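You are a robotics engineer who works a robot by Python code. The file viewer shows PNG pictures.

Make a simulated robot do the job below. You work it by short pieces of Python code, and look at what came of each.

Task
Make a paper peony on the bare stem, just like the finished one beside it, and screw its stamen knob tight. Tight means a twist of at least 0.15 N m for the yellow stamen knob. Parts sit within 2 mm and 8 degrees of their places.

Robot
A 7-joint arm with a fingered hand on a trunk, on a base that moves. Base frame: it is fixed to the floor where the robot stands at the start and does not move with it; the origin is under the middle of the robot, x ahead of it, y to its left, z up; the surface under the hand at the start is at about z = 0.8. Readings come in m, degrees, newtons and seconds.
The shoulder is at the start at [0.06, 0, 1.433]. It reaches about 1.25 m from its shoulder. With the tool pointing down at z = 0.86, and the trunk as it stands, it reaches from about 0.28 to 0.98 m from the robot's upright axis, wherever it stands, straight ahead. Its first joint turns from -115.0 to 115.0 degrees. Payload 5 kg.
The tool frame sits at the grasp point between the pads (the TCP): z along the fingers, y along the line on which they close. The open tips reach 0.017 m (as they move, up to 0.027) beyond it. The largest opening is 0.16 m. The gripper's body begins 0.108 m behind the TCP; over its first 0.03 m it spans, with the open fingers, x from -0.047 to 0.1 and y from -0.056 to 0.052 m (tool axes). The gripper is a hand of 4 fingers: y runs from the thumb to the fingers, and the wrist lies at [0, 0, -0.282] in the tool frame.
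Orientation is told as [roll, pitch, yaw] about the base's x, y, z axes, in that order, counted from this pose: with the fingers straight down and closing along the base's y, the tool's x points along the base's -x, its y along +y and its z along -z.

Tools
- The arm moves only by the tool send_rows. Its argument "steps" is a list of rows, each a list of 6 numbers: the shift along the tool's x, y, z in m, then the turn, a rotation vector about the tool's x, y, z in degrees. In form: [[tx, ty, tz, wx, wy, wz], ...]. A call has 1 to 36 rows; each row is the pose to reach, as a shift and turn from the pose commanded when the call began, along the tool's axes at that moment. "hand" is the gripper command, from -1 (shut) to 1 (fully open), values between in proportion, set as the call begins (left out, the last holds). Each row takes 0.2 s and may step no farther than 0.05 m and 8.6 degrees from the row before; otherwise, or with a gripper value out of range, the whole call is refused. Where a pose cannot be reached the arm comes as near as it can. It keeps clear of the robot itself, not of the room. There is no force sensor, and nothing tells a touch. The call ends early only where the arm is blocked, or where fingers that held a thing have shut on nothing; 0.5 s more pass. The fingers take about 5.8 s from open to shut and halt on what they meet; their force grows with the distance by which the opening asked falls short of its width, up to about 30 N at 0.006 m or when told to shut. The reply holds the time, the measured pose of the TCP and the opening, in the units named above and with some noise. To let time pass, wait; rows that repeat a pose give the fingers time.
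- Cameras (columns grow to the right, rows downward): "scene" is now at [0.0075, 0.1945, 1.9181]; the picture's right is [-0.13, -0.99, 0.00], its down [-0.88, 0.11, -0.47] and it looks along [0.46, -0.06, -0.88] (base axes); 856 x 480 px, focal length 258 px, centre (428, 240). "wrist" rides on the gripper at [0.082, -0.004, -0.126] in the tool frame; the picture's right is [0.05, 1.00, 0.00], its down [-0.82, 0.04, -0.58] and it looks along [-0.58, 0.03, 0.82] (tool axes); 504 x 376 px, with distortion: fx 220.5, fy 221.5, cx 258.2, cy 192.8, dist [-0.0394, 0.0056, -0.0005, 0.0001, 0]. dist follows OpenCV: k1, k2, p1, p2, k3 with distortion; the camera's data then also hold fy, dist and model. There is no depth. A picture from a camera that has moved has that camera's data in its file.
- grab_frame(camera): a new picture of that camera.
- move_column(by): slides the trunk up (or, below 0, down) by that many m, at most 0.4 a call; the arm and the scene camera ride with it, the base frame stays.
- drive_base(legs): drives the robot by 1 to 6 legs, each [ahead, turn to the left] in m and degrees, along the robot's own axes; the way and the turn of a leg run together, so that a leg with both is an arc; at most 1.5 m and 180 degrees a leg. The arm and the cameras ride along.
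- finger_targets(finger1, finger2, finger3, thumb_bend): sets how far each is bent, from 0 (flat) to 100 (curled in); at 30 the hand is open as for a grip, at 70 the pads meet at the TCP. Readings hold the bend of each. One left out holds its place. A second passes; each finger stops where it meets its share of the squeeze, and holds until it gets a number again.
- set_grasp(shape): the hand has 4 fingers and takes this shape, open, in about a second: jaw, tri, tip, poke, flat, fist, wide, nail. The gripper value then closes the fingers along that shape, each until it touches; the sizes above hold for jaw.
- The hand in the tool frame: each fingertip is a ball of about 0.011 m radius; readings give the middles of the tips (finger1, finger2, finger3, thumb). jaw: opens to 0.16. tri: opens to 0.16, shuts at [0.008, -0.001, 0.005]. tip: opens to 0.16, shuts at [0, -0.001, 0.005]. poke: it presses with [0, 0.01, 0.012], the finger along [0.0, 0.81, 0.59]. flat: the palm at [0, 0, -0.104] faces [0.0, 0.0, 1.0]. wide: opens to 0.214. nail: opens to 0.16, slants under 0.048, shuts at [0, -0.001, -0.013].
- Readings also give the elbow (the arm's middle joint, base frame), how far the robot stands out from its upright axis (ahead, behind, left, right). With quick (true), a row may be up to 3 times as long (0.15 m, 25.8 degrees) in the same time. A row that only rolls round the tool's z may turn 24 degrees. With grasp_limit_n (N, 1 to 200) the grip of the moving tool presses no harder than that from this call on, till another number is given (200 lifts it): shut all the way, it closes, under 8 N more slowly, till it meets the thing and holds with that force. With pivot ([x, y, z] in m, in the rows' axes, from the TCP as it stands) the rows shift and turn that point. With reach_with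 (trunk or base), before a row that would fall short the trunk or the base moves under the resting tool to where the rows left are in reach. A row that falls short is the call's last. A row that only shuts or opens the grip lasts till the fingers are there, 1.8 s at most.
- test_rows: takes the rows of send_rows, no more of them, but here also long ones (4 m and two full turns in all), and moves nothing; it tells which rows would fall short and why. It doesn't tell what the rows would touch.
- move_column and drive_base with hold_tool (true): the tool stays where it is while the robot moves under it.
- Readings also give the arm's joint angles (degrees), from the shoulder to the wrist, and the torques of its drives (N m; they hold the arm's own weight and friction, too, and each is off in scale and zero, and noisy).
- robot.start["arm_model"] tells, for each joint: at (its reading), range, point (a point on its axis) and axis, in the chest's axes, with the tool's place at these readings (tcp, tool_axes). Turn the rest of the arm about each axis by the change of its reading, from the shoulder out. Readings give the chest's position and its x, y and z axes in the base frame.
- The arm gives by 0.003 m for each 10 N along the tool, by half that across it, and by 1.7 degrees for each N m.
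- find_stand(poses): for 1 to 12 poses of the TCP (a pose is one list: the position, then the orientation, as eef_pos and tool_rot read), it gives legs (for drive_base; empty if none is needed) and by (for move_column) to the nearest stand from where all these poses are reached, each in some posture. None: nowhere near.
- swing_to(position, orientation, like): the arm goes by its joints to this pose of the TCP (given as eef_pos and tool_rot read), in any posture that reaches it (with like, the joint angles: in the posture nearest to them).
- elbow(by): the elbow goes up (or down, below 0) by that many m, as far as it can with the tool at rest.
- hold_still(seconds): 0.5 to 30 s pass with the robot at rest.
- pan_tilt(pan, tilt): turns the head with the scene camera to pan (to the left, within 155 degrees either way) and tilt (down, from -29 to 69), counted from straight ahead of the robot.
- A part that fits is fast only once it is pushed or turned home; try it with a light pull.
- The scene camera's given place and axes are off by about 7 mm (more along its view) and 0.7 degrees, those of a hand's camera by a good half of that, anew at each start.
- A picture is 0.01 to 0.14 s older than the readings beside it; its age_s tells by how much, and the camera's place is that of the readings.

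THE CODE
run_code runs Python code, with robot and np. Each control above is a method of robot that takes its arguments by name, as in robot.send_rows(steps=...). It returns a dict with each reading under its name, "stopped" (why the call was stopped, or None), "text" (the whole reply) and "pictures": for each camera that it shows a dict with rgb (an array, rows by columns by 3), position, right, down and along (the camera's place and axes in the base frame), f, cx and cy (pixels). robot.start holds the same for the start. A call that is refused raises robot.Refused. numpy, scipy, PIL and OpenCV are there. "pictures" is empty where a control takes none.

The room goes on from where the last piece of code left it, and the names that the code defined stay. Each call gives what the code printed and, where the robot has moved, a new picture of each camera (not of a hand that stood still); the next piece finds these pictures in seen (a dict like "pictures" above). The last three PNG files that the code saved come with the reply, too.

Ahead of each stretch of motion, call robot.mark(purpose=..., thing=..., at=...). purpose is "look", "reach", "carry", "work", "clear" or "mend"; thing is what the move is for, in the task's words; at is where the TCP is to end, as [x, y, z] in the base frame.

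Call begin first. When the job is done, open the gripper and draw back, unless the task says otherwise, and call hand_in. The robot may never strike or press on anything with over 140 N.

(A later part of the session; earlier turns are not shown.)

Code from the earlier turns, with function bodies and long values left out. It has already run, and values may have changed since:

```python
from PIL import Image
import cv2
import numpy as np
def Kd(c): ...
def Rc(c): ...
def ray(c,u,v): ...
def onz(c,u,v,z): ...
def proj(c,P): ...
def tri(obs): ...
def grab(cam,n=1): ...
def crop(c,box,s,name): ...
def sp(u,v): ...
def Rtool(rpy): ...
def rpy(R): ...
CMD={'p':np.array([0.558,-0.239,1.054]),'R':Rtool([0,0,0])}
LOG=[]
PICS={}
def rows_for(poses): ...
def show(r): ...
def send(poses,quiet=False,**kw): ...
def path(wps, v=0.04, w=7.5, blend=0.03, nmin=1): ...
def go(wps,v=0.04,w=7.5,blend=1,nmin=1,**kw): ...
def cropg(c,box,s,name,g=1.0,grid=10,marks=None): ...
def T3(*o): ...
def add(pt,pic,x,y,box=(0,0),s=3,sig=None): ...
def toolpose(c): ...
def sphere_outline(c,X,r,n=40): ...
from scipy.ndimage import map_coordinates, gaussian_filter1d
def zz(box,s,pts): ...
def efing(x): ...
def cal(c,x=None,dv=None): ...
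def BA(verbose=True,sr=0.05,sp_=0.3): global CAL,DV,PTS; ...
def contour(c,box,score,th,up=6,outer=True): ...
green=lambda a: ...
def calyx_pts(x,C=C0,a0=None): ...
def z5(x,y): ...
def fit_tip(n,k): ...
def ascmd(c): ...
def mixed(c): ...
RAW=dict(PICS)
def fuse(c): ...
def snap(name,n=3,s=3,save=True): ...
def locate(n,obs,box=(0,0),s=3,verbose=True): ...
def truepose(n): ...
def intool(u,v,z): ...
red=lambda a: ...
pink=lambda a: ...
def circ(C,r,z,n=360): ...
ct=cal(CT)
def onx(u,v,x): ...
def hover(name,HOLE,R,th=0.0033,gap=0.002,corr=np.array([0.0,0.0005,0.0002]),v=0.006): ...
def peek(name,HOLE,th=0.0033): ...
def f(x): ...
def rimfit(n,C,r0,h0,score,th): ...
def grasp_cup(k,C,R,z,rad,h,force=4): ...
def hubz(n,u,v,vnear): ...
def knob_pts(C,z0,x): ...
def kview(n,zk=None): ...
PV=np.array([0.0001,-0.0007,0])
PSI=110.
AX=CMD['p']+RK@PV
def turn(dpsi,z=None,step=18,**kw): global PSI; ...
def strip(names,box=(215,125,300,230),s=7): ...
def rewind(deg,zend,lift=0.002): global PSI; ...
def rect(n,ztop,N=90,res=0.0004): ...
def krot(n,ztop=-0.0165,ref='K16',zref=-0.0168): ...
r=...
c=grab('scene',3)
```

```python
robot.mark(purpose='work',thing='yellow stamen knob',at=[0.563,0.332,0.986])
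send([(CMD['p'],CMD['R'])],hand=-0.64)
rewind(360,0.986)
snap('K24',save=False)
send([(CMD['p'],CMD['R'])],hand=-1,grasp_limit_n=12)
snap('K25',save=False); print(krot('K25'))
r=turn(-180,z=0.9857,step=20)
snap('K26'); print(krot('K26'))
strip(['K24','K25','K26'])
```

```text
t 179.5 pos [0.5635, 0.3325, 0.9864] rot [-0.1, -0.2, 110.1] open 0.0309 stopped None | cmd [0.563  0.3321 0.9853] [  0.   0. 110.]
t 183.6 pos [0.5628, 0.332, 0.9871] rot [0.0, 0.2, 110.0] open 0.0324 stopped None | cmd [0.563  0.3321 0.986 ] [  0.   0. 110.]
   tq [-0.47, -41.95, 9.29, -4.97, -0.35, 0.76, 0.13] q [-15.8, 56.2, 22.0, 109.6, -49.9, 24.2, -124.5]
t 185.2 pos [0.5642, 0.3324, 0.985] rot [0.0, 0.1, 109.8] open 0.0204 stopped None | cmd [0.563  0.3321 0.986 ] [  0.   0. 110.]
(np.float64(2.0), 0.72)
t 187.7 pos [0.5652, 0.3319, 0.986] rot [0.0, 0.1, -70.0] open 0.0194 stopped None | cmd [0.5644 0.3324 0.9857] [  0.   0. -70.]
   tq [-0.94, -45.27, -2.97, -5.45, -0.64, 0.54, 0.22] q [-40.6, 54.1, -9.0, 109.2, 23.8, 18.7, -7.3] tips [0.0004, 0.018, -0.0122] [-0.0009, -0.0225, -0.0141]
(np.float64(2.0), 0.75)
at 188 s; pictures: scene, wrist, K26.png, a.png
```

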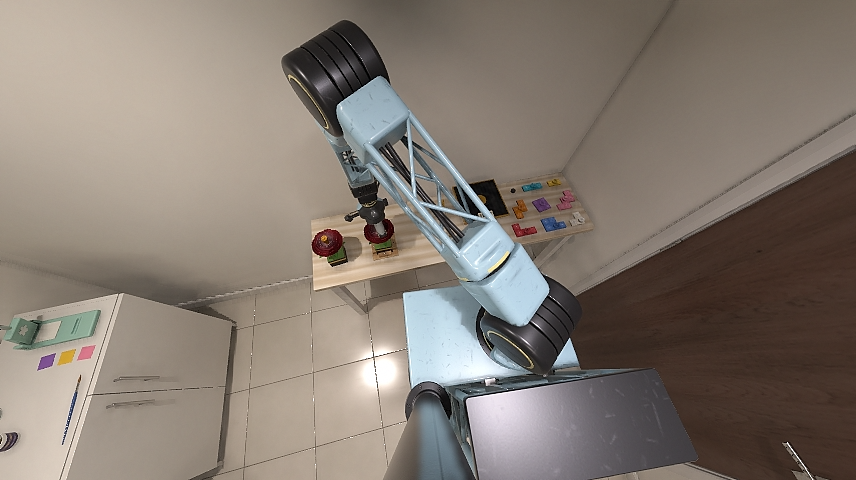

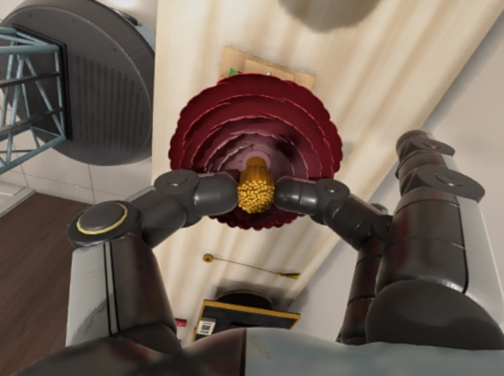

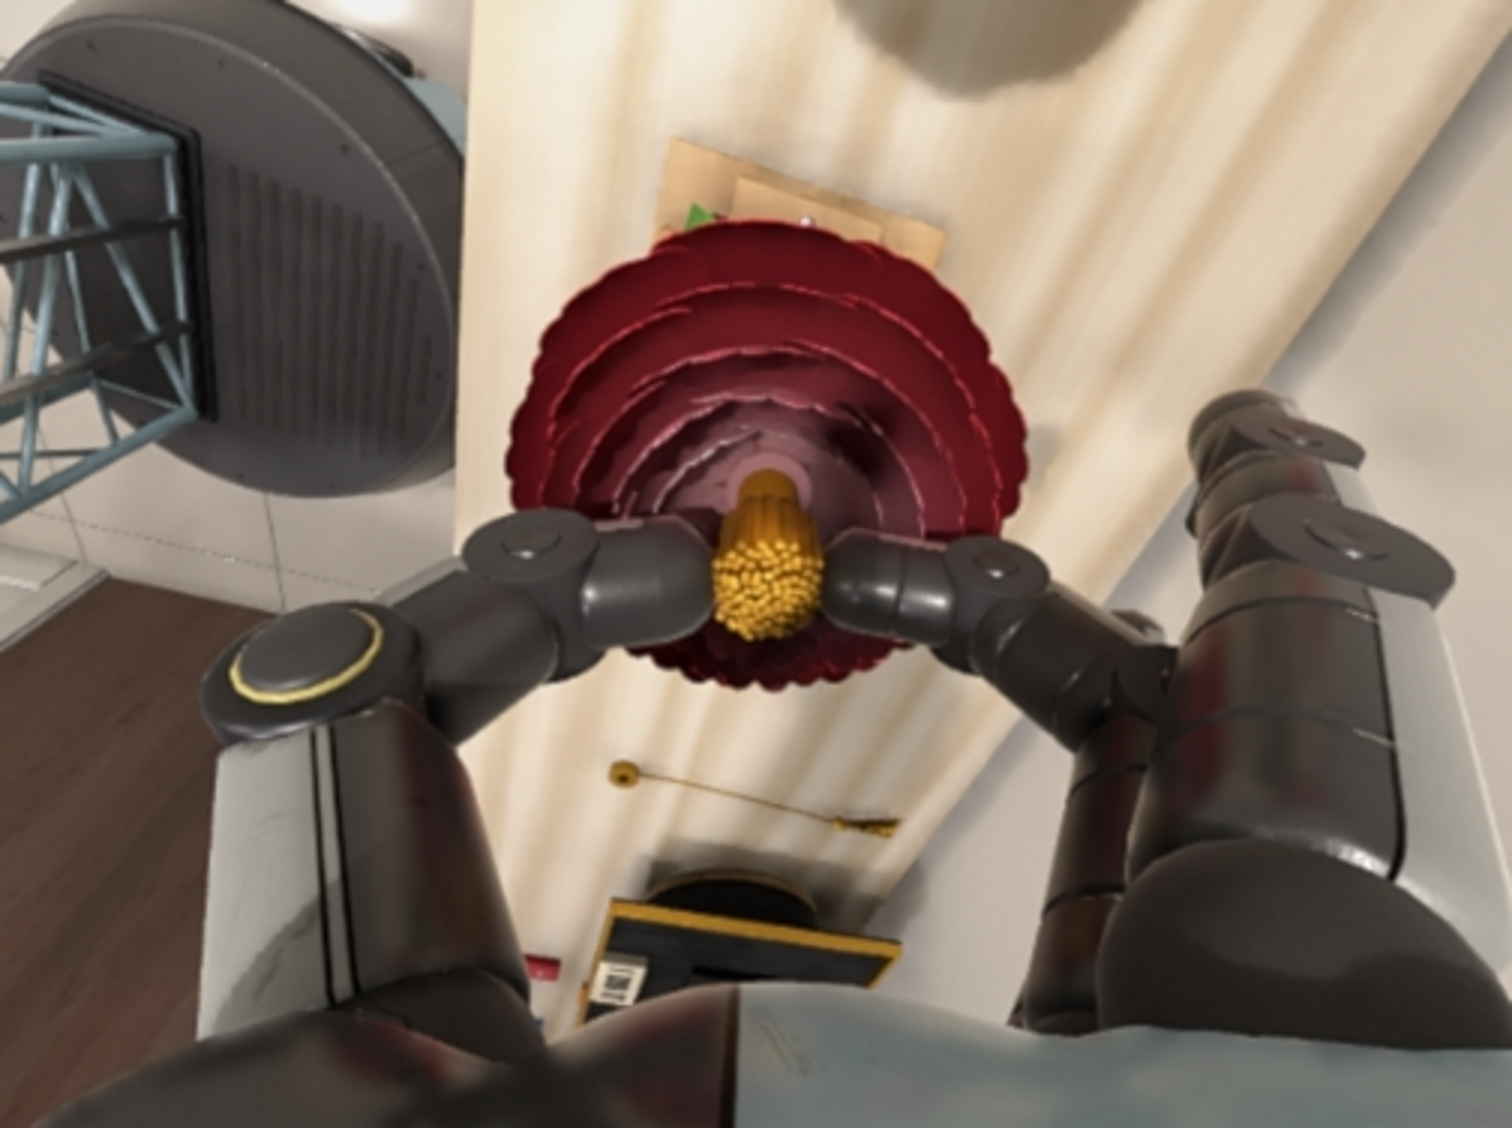

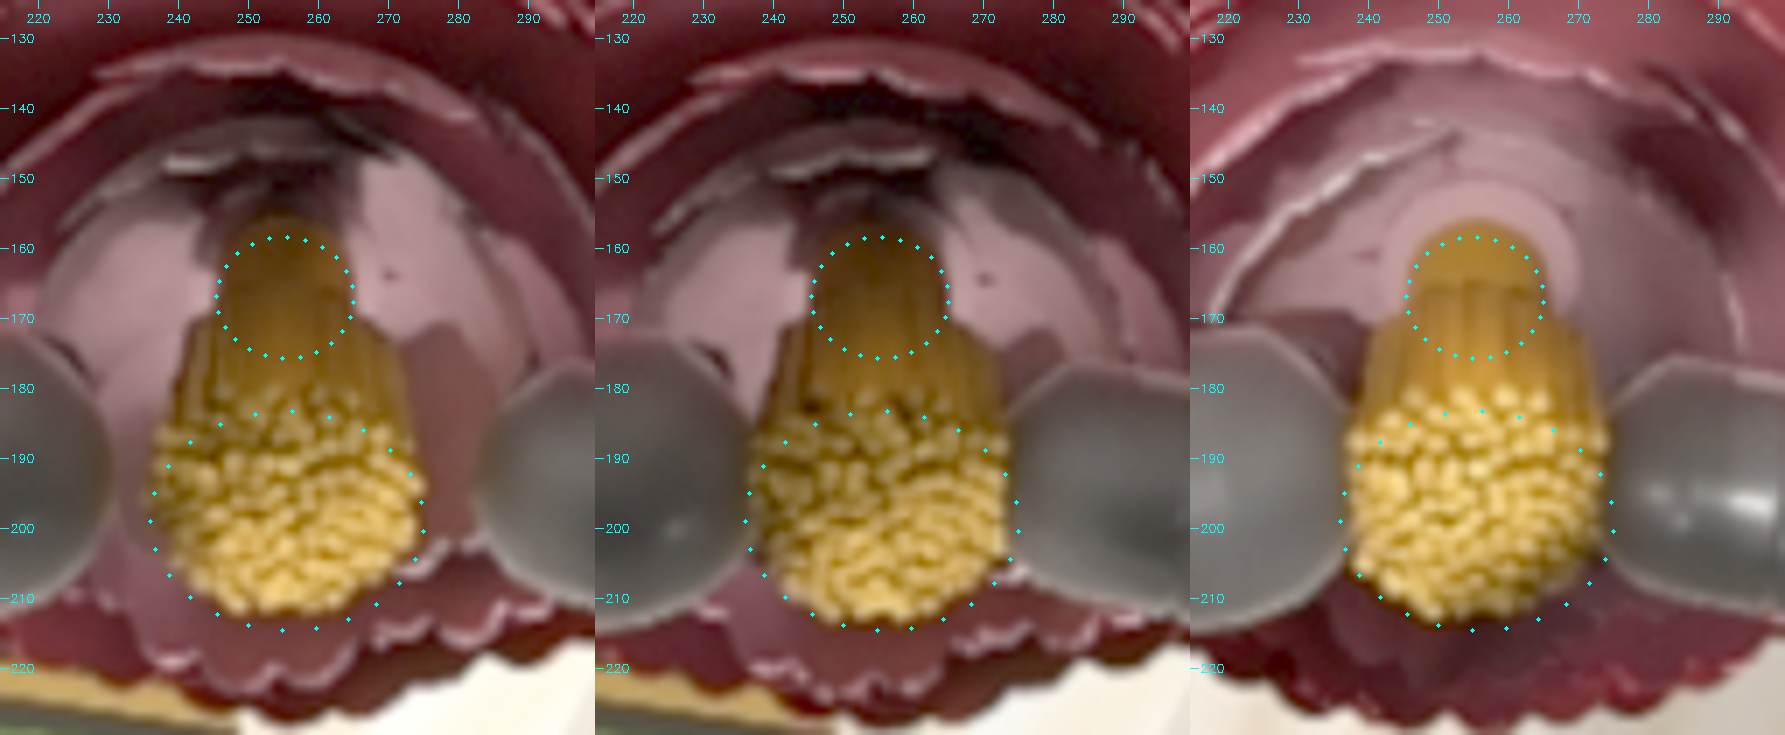

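```python
r=turn(-180,z=0.9855,step=20)
snap('K27'); print(krot('K27'))
strip(['K25','K26','K27'])
```

```text
t 190.2 pos [0.5639, 0.3325, 0.9847] rot [0.1, -0.1, 109.9] open 0.019 stopped None | cmd [0.563  0.3321 0.9855] [  0.   0. 110.]
   tq [0.6, -43.94, -17.43, -3.99, -0.33, 0.71, 0.21] q [-66.6, 65.0, -42.4, 109.4, 74.0, 39.7, 136.0] tips [0.0004, 0.018, -0.0122] [-0.0001, -0.0247, -0.0143]
(np.float64(3.0), 0.72)
at 190 s; pictures: scene, wrist, K27.png, a.png
```

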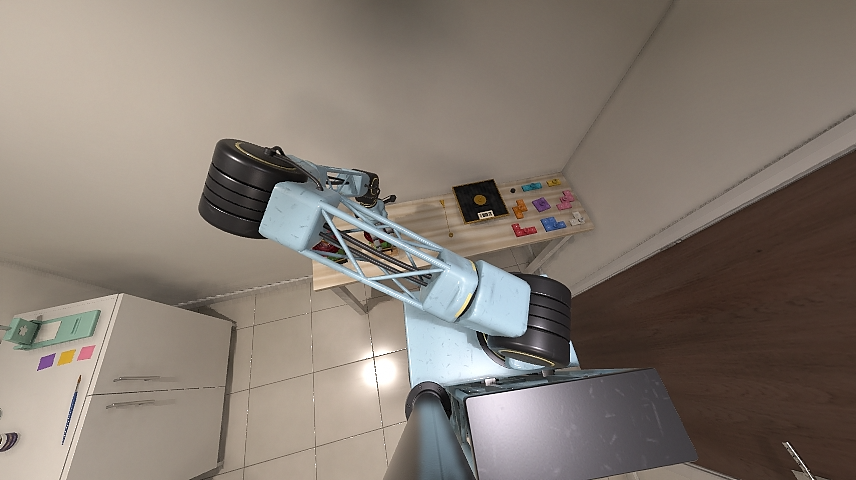

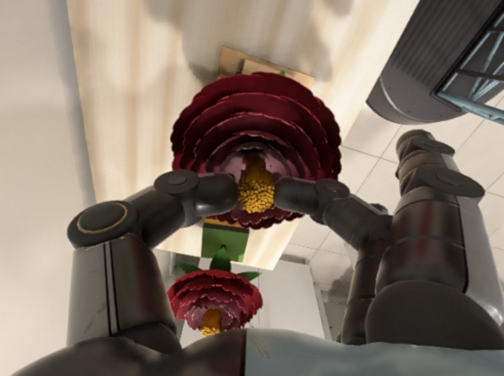

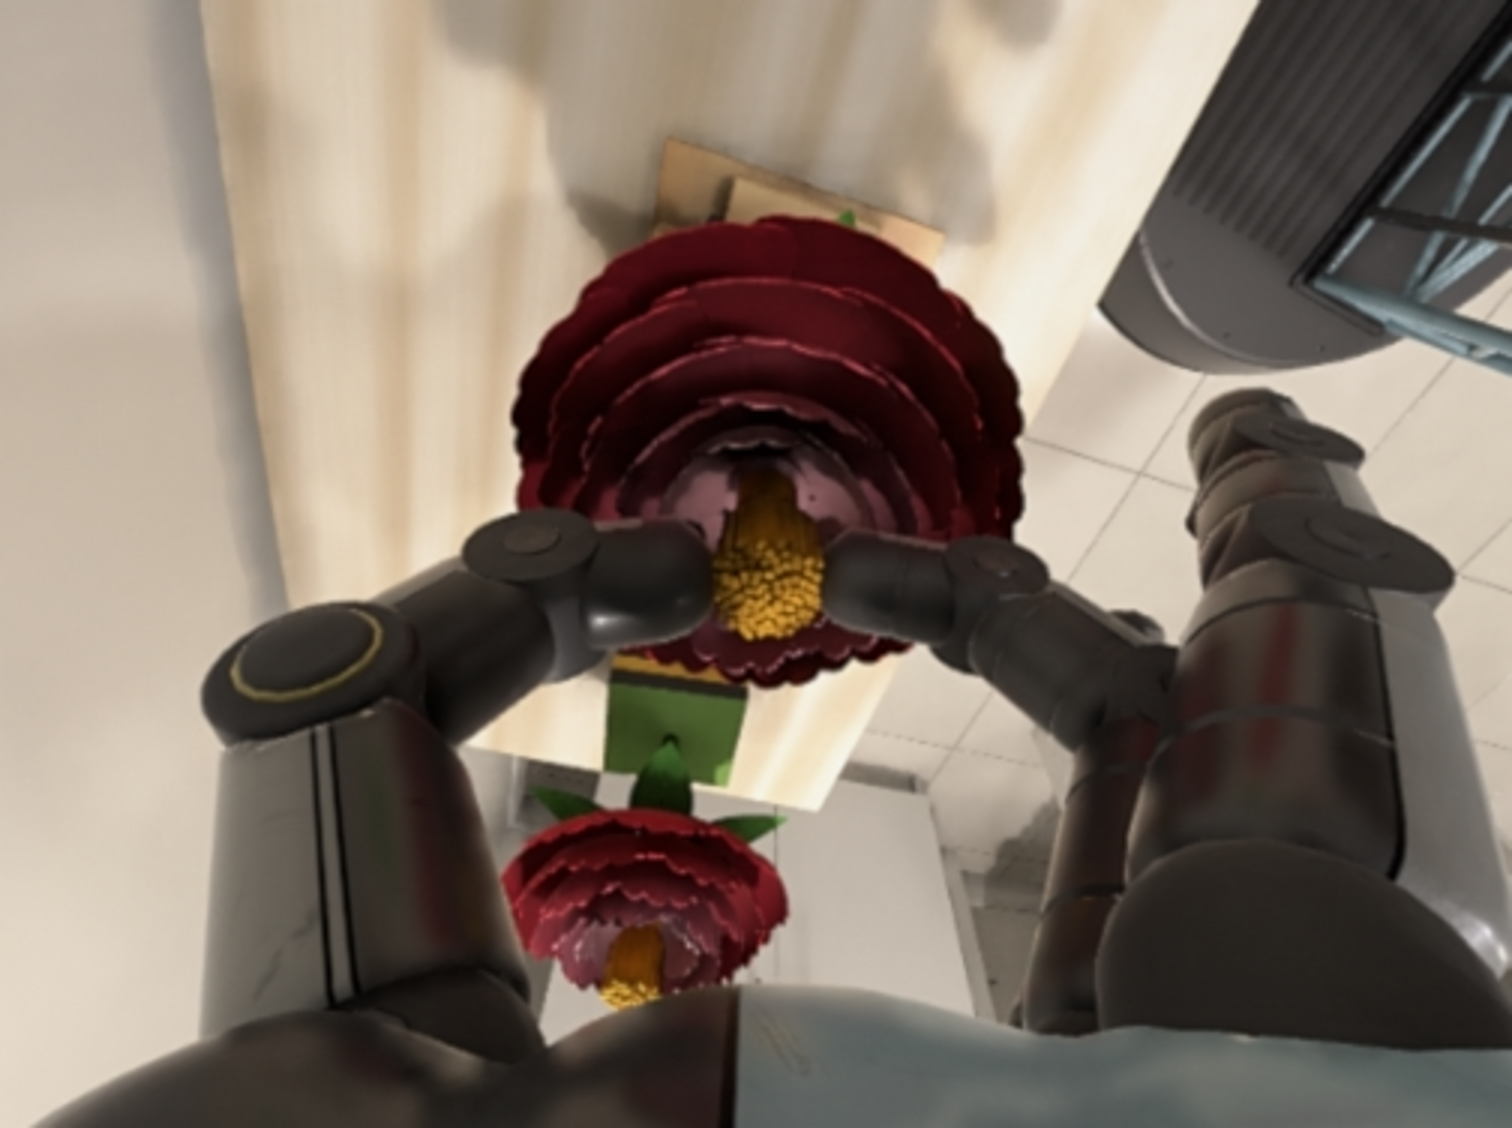

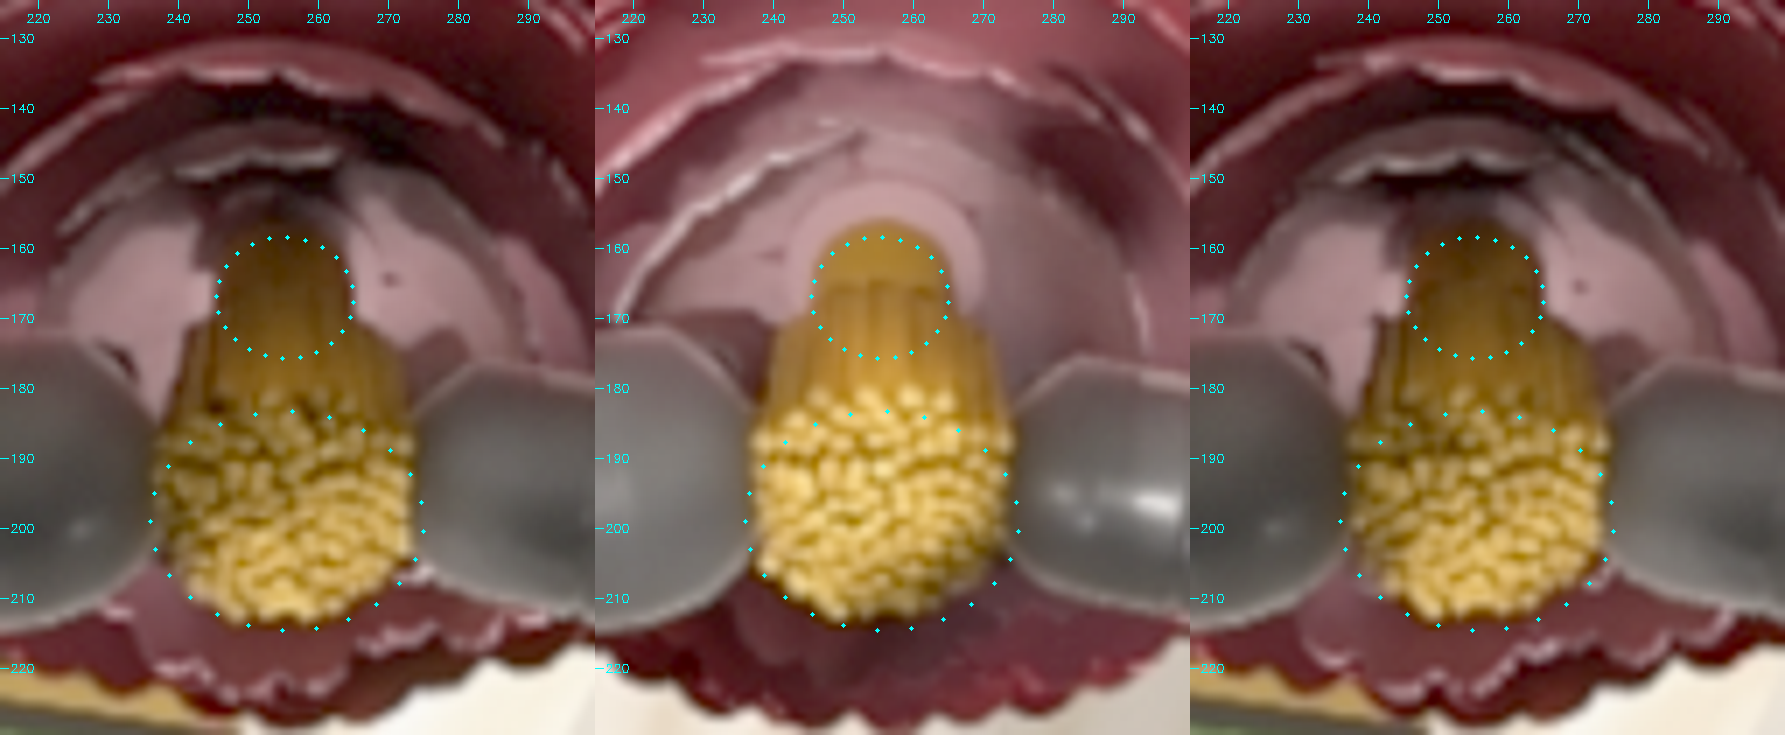

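```python
from scipy.spatial.transform import Rotation as Rot
for n in ['K%d'%i for i in range(8,28)]:
    p,R=RAW[n]['cmd']; yaw=np.degrees(np.arctan2(-R[1,0],-R[0,0]))
    print(n,np.round(p,4),round(yaw))
def up(n,box,s=8,ch=None):
    a=PICS[n]['rgb'].astype(np.float32); a=a[box[1]:box[3],box[0]:box[2]]
    a=np.sqrt(a/255.); 
    return cv2.resize(a,None,fx=s,fy=s,interpolation=cv2.INTER_CUBIC)
def shift(a,b,box,m=7,s=8):
    T=up(a,box,s); B=up(b,(box[0]-m,box[1]-m,box[2]+m,box[3]+m),s)
    r=cv2.matchTemplate(B,T,cv2.TM_CCOEFF_NORMED); _,mx,_,loc=cv2.minMaxLoc(r)
    return round(loc[0]/s-m,2),round(loc[1]/s-m,2),round(mx,2)
for n in ['K%d'%i for i in range(8,28)]:
    p,R=RAW[n]['cmd']; yaw=np.degrees(np.arctan2(-R[1,0],-R[0,0]))
    if abs(yaw-110)<2:
        print(n,round(p[2],4),'knob',shift('K16',n,(243,184,268,212)),'rim1',shift('K16',n,(200,66,310,90)),'stand',shift('K16',n,(210,40,300,66)),'model',shift('K16',n,(165,255,268,320)))
```

```text
K8 [0.5633 0.3321 0.9867] 110
K9 [0.563  0.3321 0.985 ] 110
K10 [0.563  0.3321 0.9862] 110
K11 [0.563  0.3321 0.9862] 110
K12 [0.5634 0.3329 0.986 ] 40
K13 [0.5643 0.3327 0.9857] -50
K14 [0.5642 0.3318 0.9856] -125
K15 [0.5635 0.3316 0.9855] 165
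K16 [0.563  0.3321 0.9854] 110
K17 [0.563  0.3321 0.9854] 110
K18 [0.563  0.3321 0.986 ] 110
K19 [0.563  0.3321 0.986 ] 110
K20 [0.5642 0.3328 0.9857] -30
K21 [0.5641 0.3317 0.9855] -140
K22 [0.563  0.3321 0.9853] 110
K23 [0.563  0.3321 0.9853] 110
K24 [0.563  0.3321 0.986 ] 110
K25 [0.563  0.3321 0.986 ] 110
K26 [0.5644 0.3324 0.9857] -70
K27 [0.563  0.3321 0.9855] 110
K8 0.9867 knob (-1.0, 1.62, 0.87) rim1 (0.38, 0.12, 0.98) stand (1.0, -0.38, 0.94) model (0.0, -0.25, 0.99)
K9 0.985 knob (-0.75, 1.5, 0.86) rim1 (0.0, 0.25, 0.98) stand (0.88, -0.38, 0.94) model (-0.12, 0.38, 0.99)
K10 0.9862 knob (0.5, -0.12, 0.86) rim1 (0.88, -0.25, 0.98) stand (1.5, -0.62, 0.95) model (0.38, -0.5, 0.99)
K11 0.9862 knob (0.12, 0.25, 0.89) rim1 (0.62, -0.12, 0.98) stand (1.0, -0.62, 0.94) model (0.25, -0.25, 0.99)
K16 0.9854 knob (0.0, 0.0, 1.0) rim1 (0.0, 0.0, 1.0) stand (0.0, 0.0, 1.0) model (0.0, 0.0, 1.0)
K17 0.9854 knob (-1.88, -0.75, 0.87) rim1 (-0.88, 0.0, 0.99) stand (0.25, -0.25, 1.0) model (-0.75, -0.62, 0.99)
K18 0.986 knob (-1.88, -0.88, 0.88) rim1 (-0.38, 0.62, 0.98) stand (1.25, 0.0, 0.93) model (-1.88, -0.88, 0.99)
K19 0.986 knob (-2.0, -0.12, 0.89) rim1 (-0.75, 0.38, 0.98) stand (0.62, -0.62, 0.94) model (-1.0, -0.25, 0.99)
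K22 0.9853 knob (-1.38, -0.75, 0.89) rim1 (0.38, 0.25, 0.97) stand (0.88, -0.25, 0.99) model (0.25, -0.25, 0.99)
K23 0.9853 knob (-1.38, -0.75, 0.89) rim1 (0.38, 0.25, 0.97) stand (0.88, -0.25, 0.99) model (0.25, -0.25, 0.99)
K24 0.986 knob (-1.25, -2.62, 0.85) rim1 (0.38, 0.0, 0.97) stand (0.75, 0.12, 0.93) model (-0.62, -0.38, 0.99)
K25 0.986 knob (-1.38, -1.62, 0.85) rim1 (0.25, 0.0, 0.97) stand (0.38, -0.12, 0.93) model (0.0, 0.5, 0.99)
K27 0.9855 knob (-1.12, -2.25, 0.84) rim1 (0.38, -0.5, 0.98) stand (0.38, -0.75, 0.99) model (-0.25, -0.25, 0.99)
at 190 s; pictures: none, as the robot has not moved
```

```python
send([(CMD['p'],CMD['R'])],hand=-0.64)
snap('K28',save=False)
rewind(360,0.9858)
snap('K29',save=False)
send([(CMD['p'],CMD['R'])],hand=-1,grasp_limit_n=14)
snap('K30',save=False); print(krot('K30'))
r=turn(-140,z=0.9855,step=20)
snap('K31'); print(krot('K31'))
strip(['K29','K30','K31'])
```

```text
t 192.2 pos [0.5631, 0.332, 0.9864] rot [0.0, -0.2, 110.3] open 0.0299 stopped None | cmd [0.563  0.3321 0.9855] [  0.   0. 110.]
t 196.4 pos [0.5655, 0.332, 0.9866] rot [-0.3, 0.1, 110.6] open 0.0336 stopped None | cmd [0.563  0.3321 0.9858] [  0.   0. 110.]
   tq [0.11, -41.53, 8.6, -4.16, -0.37, 0.73, 0.15] q [-14.0, 56.7, 23.9, 109.5, -52.7, 25.3, -123.0]
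t 198.1 pos [0.5643, 0.3317, 0.985] rot [0.0, -0.1, 110.0] open 0.02 stopped None | cmd [0.563  0.3321 0.9858] [  0.   0. 110.]
(np.float64(3.0), 0.78)
t 200.1 pos [0.5647, 0.3322, 0.9855] rot [0.2, 0.0, -30.4] open 0.0199 stopped None | cmd [0.5642 0.3328 0.9855] [  0.   0. -30.]
   tq [0.74, -43.88, -1.69, -6.28, -0.65, 0.63, 0.12] q [-34.2, 53.6, -1.1, 109.3, 3.4, 17.0, -29.3] tips [0.0001, 0.0189, -0.0121] [-0.0003, -0.0231, -0.0155]
(np.float64(3.0), 0.72)
at 200 s; pictures: scene, wrist, K31.png, a.png
```

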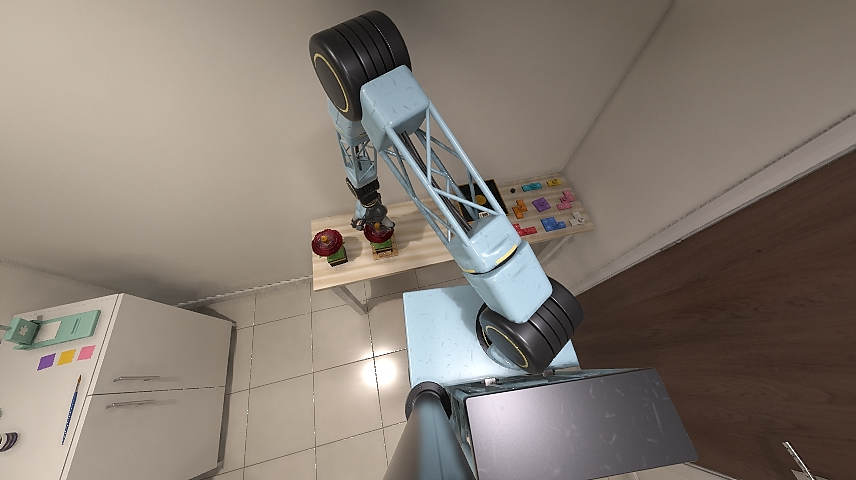

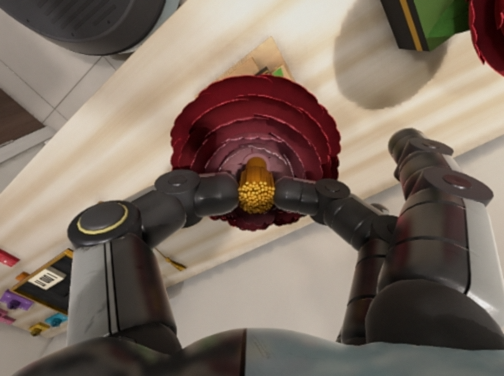

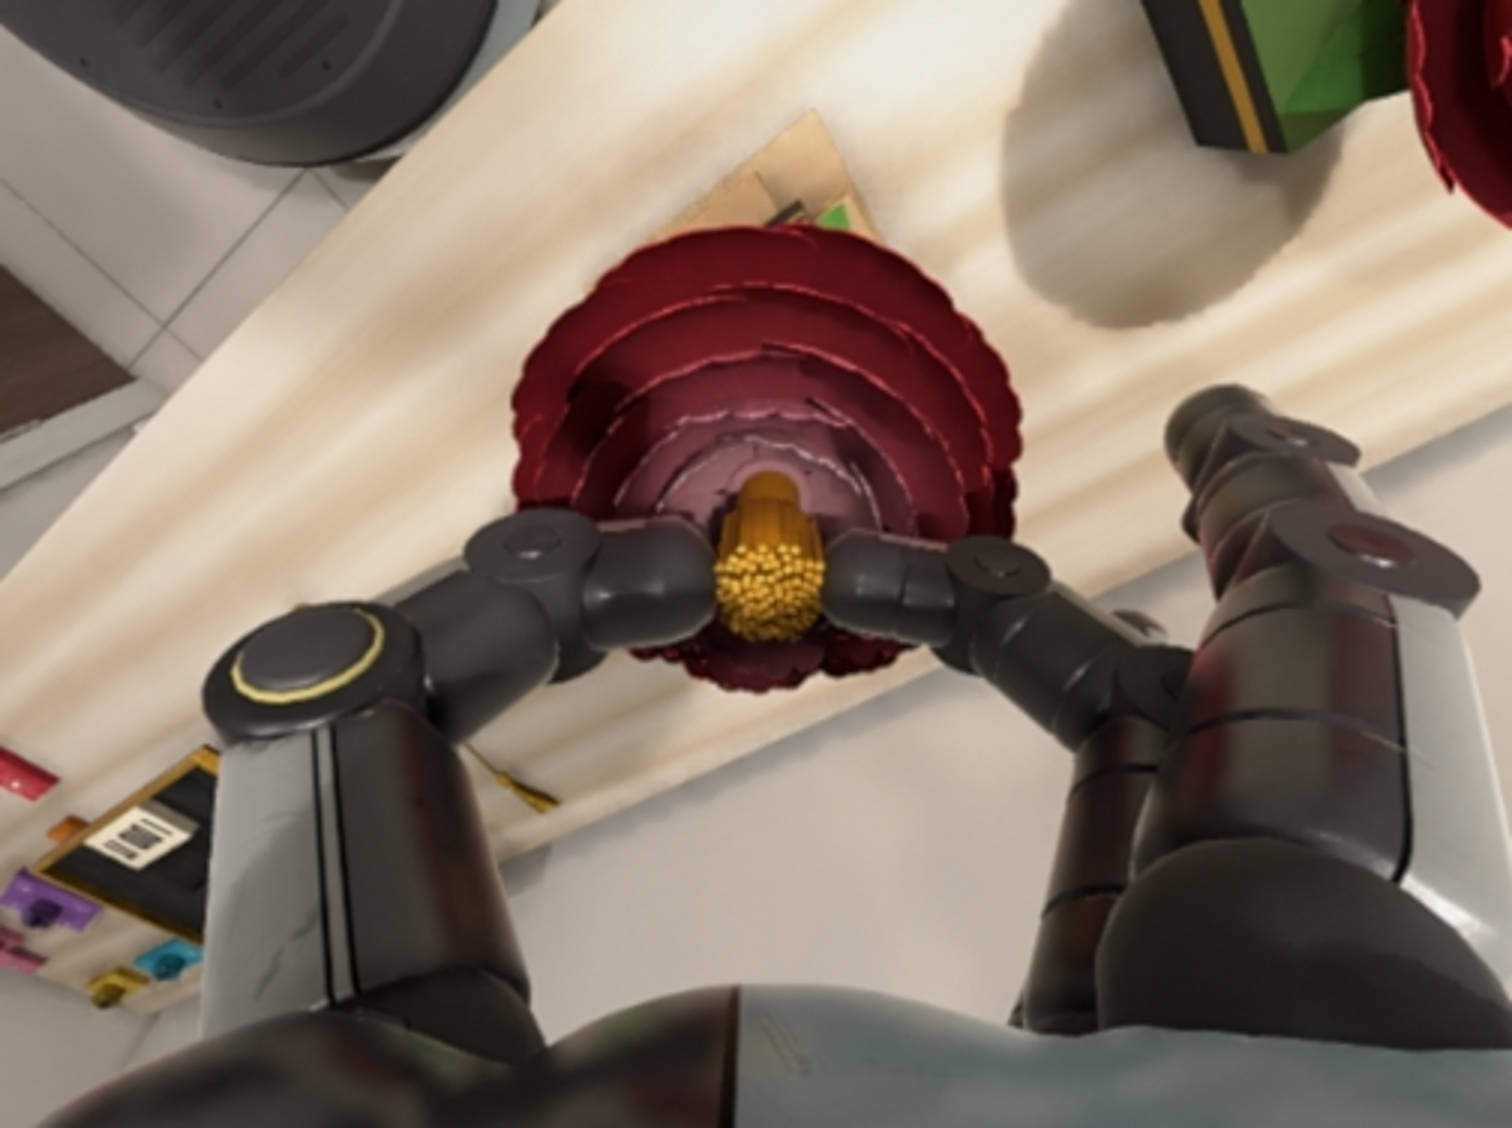

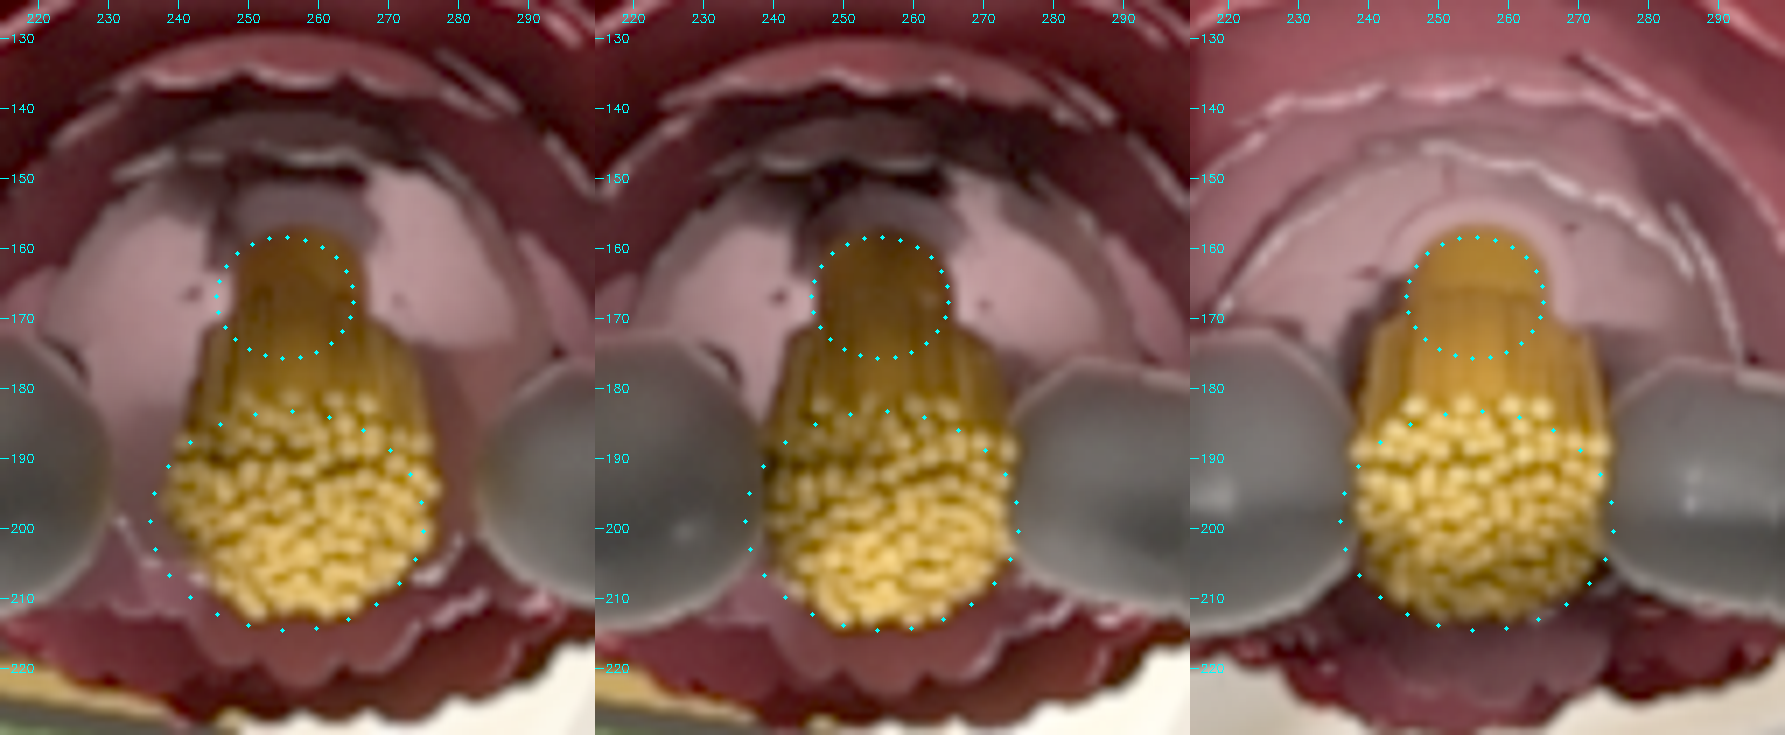

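```python
r=turn(-110,z=0.9853,step=16)
snap('K32'); print(krot('K32'))
strip(['K21','K31','K32'])
```

```text
t 202.1 pos [0.5661, 0.3305, 0.9858] rot [0.0, -0.2, -140.3] open 0.0195 stopped None | cmd [0.5641 0.3317 0.9853] [   0.    0. -140.]
   tq [0.43, -42.68, -8.84, -4.97, -0.57, 0.6, 0.23] q [-50.1, 56.2, -20.9, 109.2, 47.7, 23.7, 43.3] tips [0.0001, 0.0189, -0.0121] [-0.0003, -0.0231, -0.0155]
(np.float64(3.0), 0.7)
at 202 s; pictures: scene, wrist, K32.png, a.png
```

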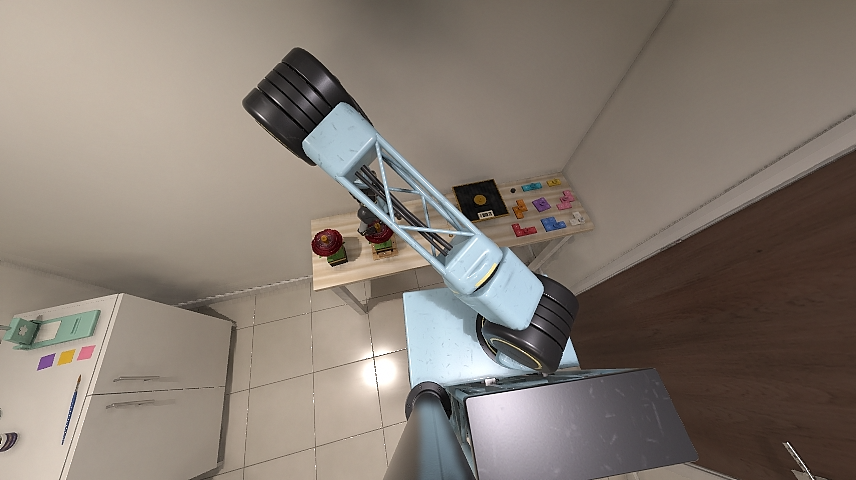

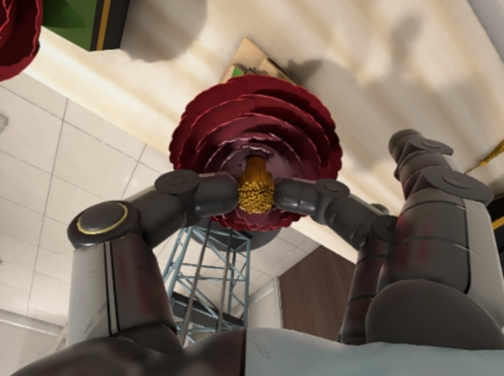

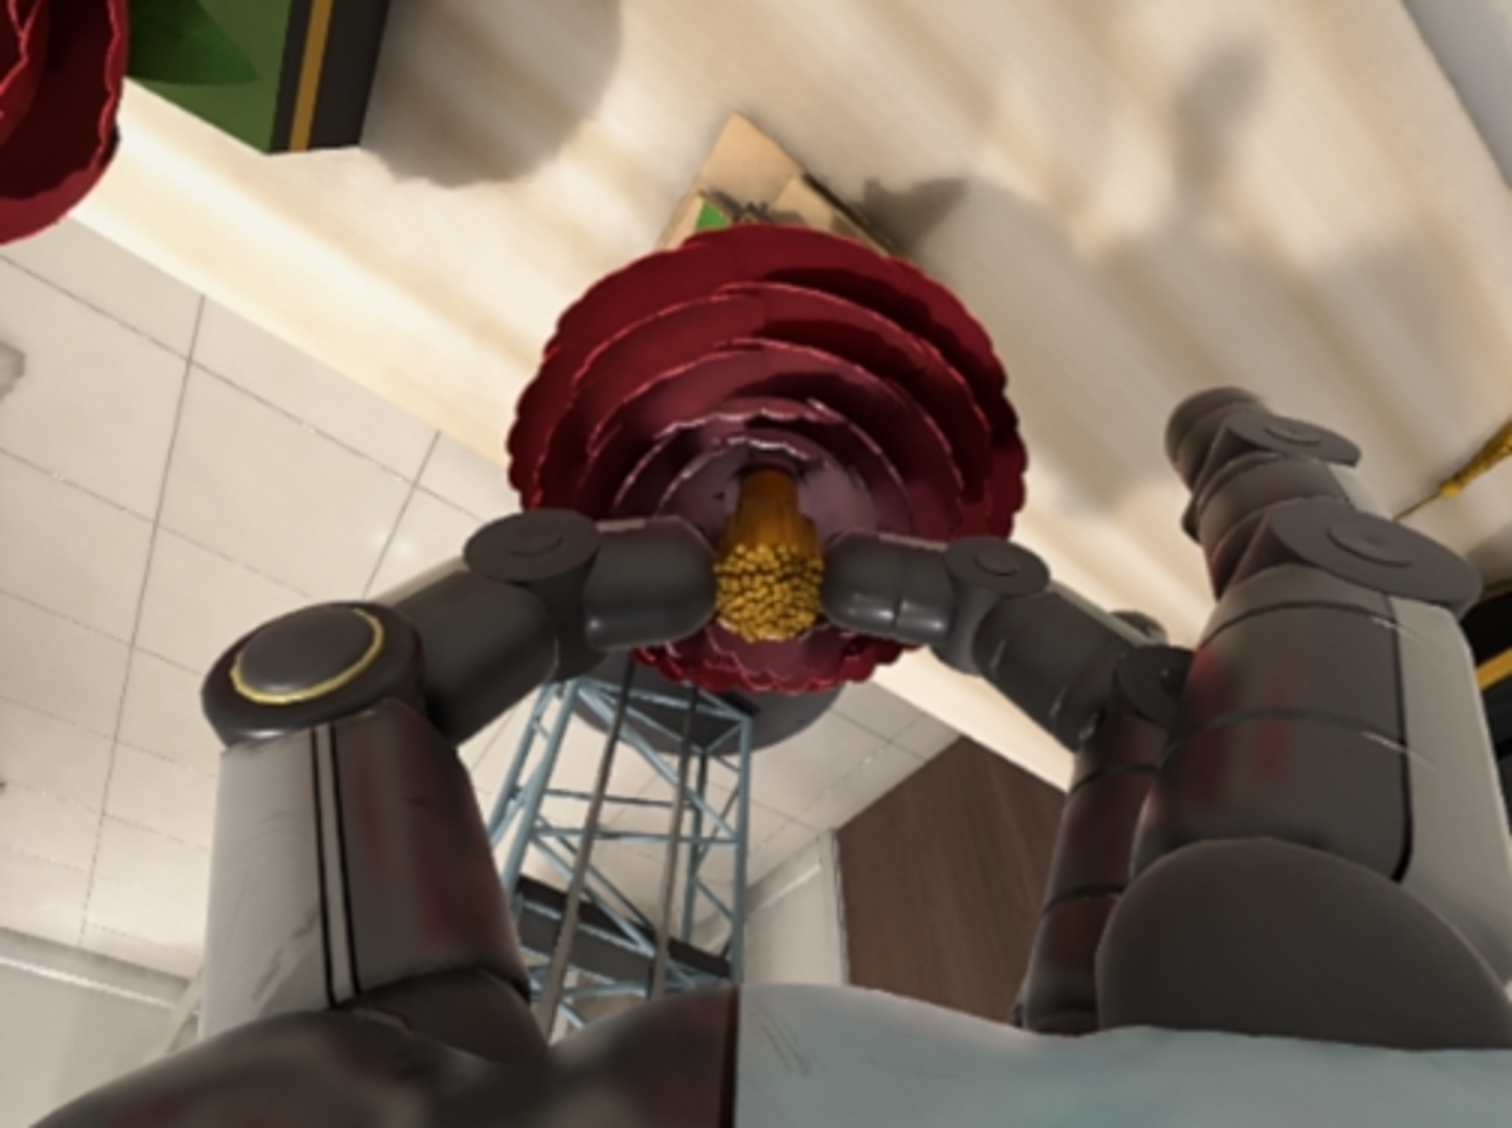

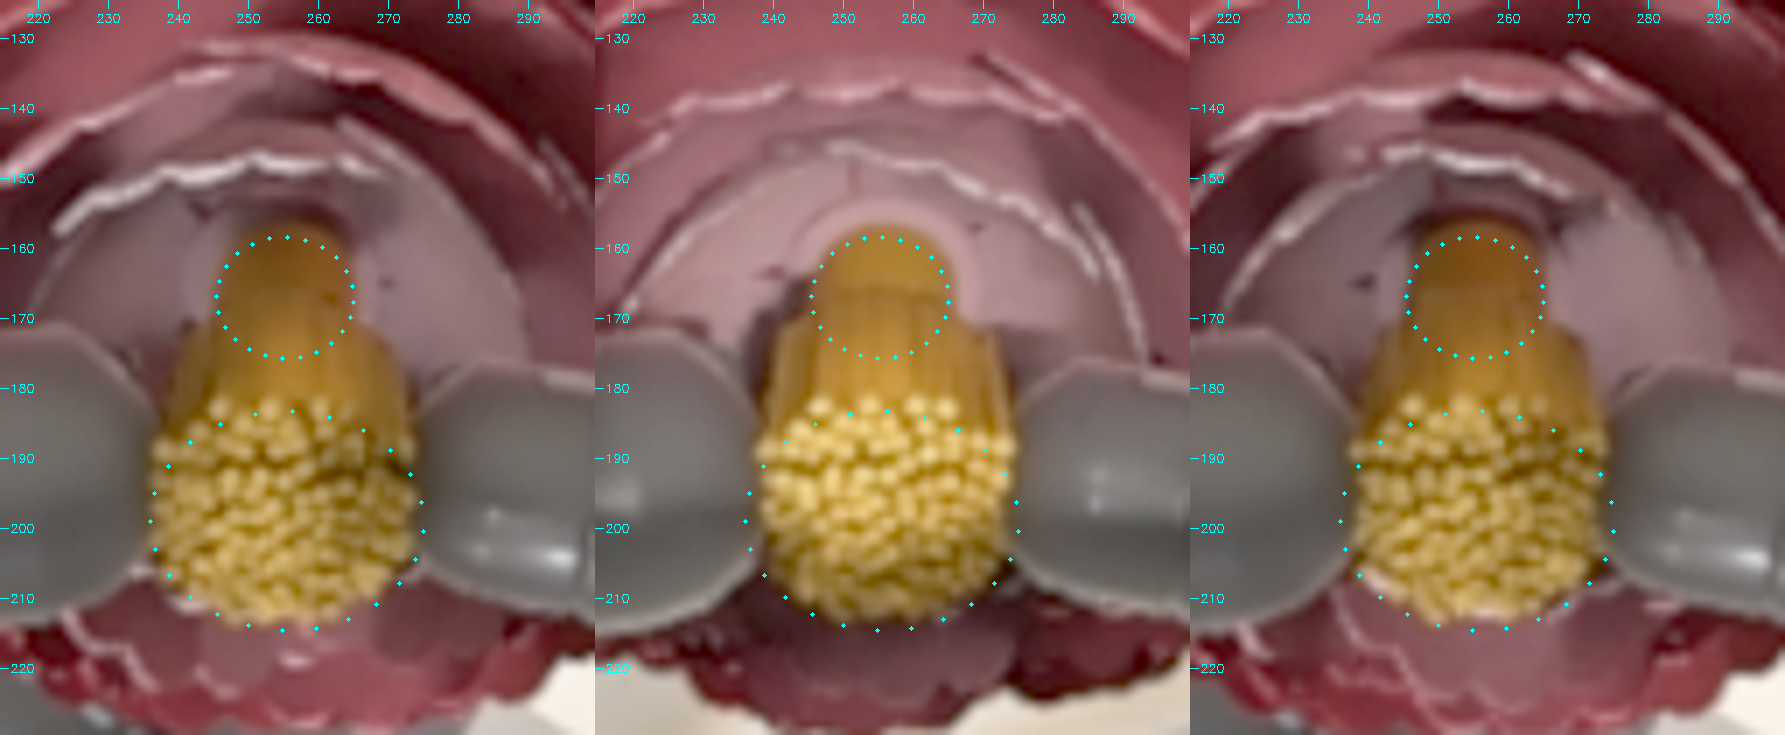

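```python
r=turn(-110,z=0.9852,step=16)
snap('K33'); print(krot('K33'))
strip(['K27','K30','K33'])
for n in ['K23','K27','K28','K29','K30','K33']:
    print(n,round(RAW[n]['cmd'][0][2],4),'knob',shift('K16',n,(243,184,268,212)),'rim1',shift('K16',n,(200,66,310,90)),'stand',shift('K16',n,(210,40,300,66)),'model',shift('K16',n,(165,255,268,320)))
```

```text
t 204.1 pos [0.5629, 0.3325, 0.985] rot [0.0, -0.2, 109.8] open 0.0192 stopped None | cmd [0.563  0.3321 0.9852] [  0.   0. 110.]
   tq [-0.05, -42.24, -14.59, -4.6, -0.5, 0.71, 0.02] q [-64.8, 63.5, -39.9, 109.5, 71.8, 37.4, 137.1] tips [0.0001, 0.0189, -0.0121] [-0.0003, -0.0231, -0.0155]
(np.float64(3.0), 0.77)
K23 0.9853 knob (-1.38, -0.75, 0.89) rim1 (0.38, 0.25, 0.97) stand (0.88, -0.25, 0.99) model (0.25, -0.25, 0.99)
K27 0.9855 knob (-1.12, -2.25, 0.84) rim1 (0.38, -0.5, 0.98) stand (0.38, -0.75, 0.99) model (-0.25, -0.25, 0.99)
K28 0.9855 knob (-1.0, -2.88, 0.8) rim1 (0.5, -0.12, 0.97) stand (0.88, -0.5, 0.99) model (-0.75, -1.0, 0.99)
K29 0.9858 knob (1.0, -2.0, 0.84) rim1 (2.0, 2.0, 0.95) stand (2.75, 0.75, 0.89) model (-0.5, -0.5, 0.98)
K30 0.9858 knob (-0.62, -1.12, 0.87) rim1 (0.75, 1.62, 0.95) stand (1.5, 0.12, 0.9) model (0.0, 0.62, 0.99)
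K33 0.9852 knob (-1.0, -1.38, 0.83) rim1 (-0.62, 2.0, 0.97) stand (0.62, 0.0, 0.99) model (-0.25, 0.62, 0.99)
at 204 s; pictures: scene, wrist, K33.png, a.png
```

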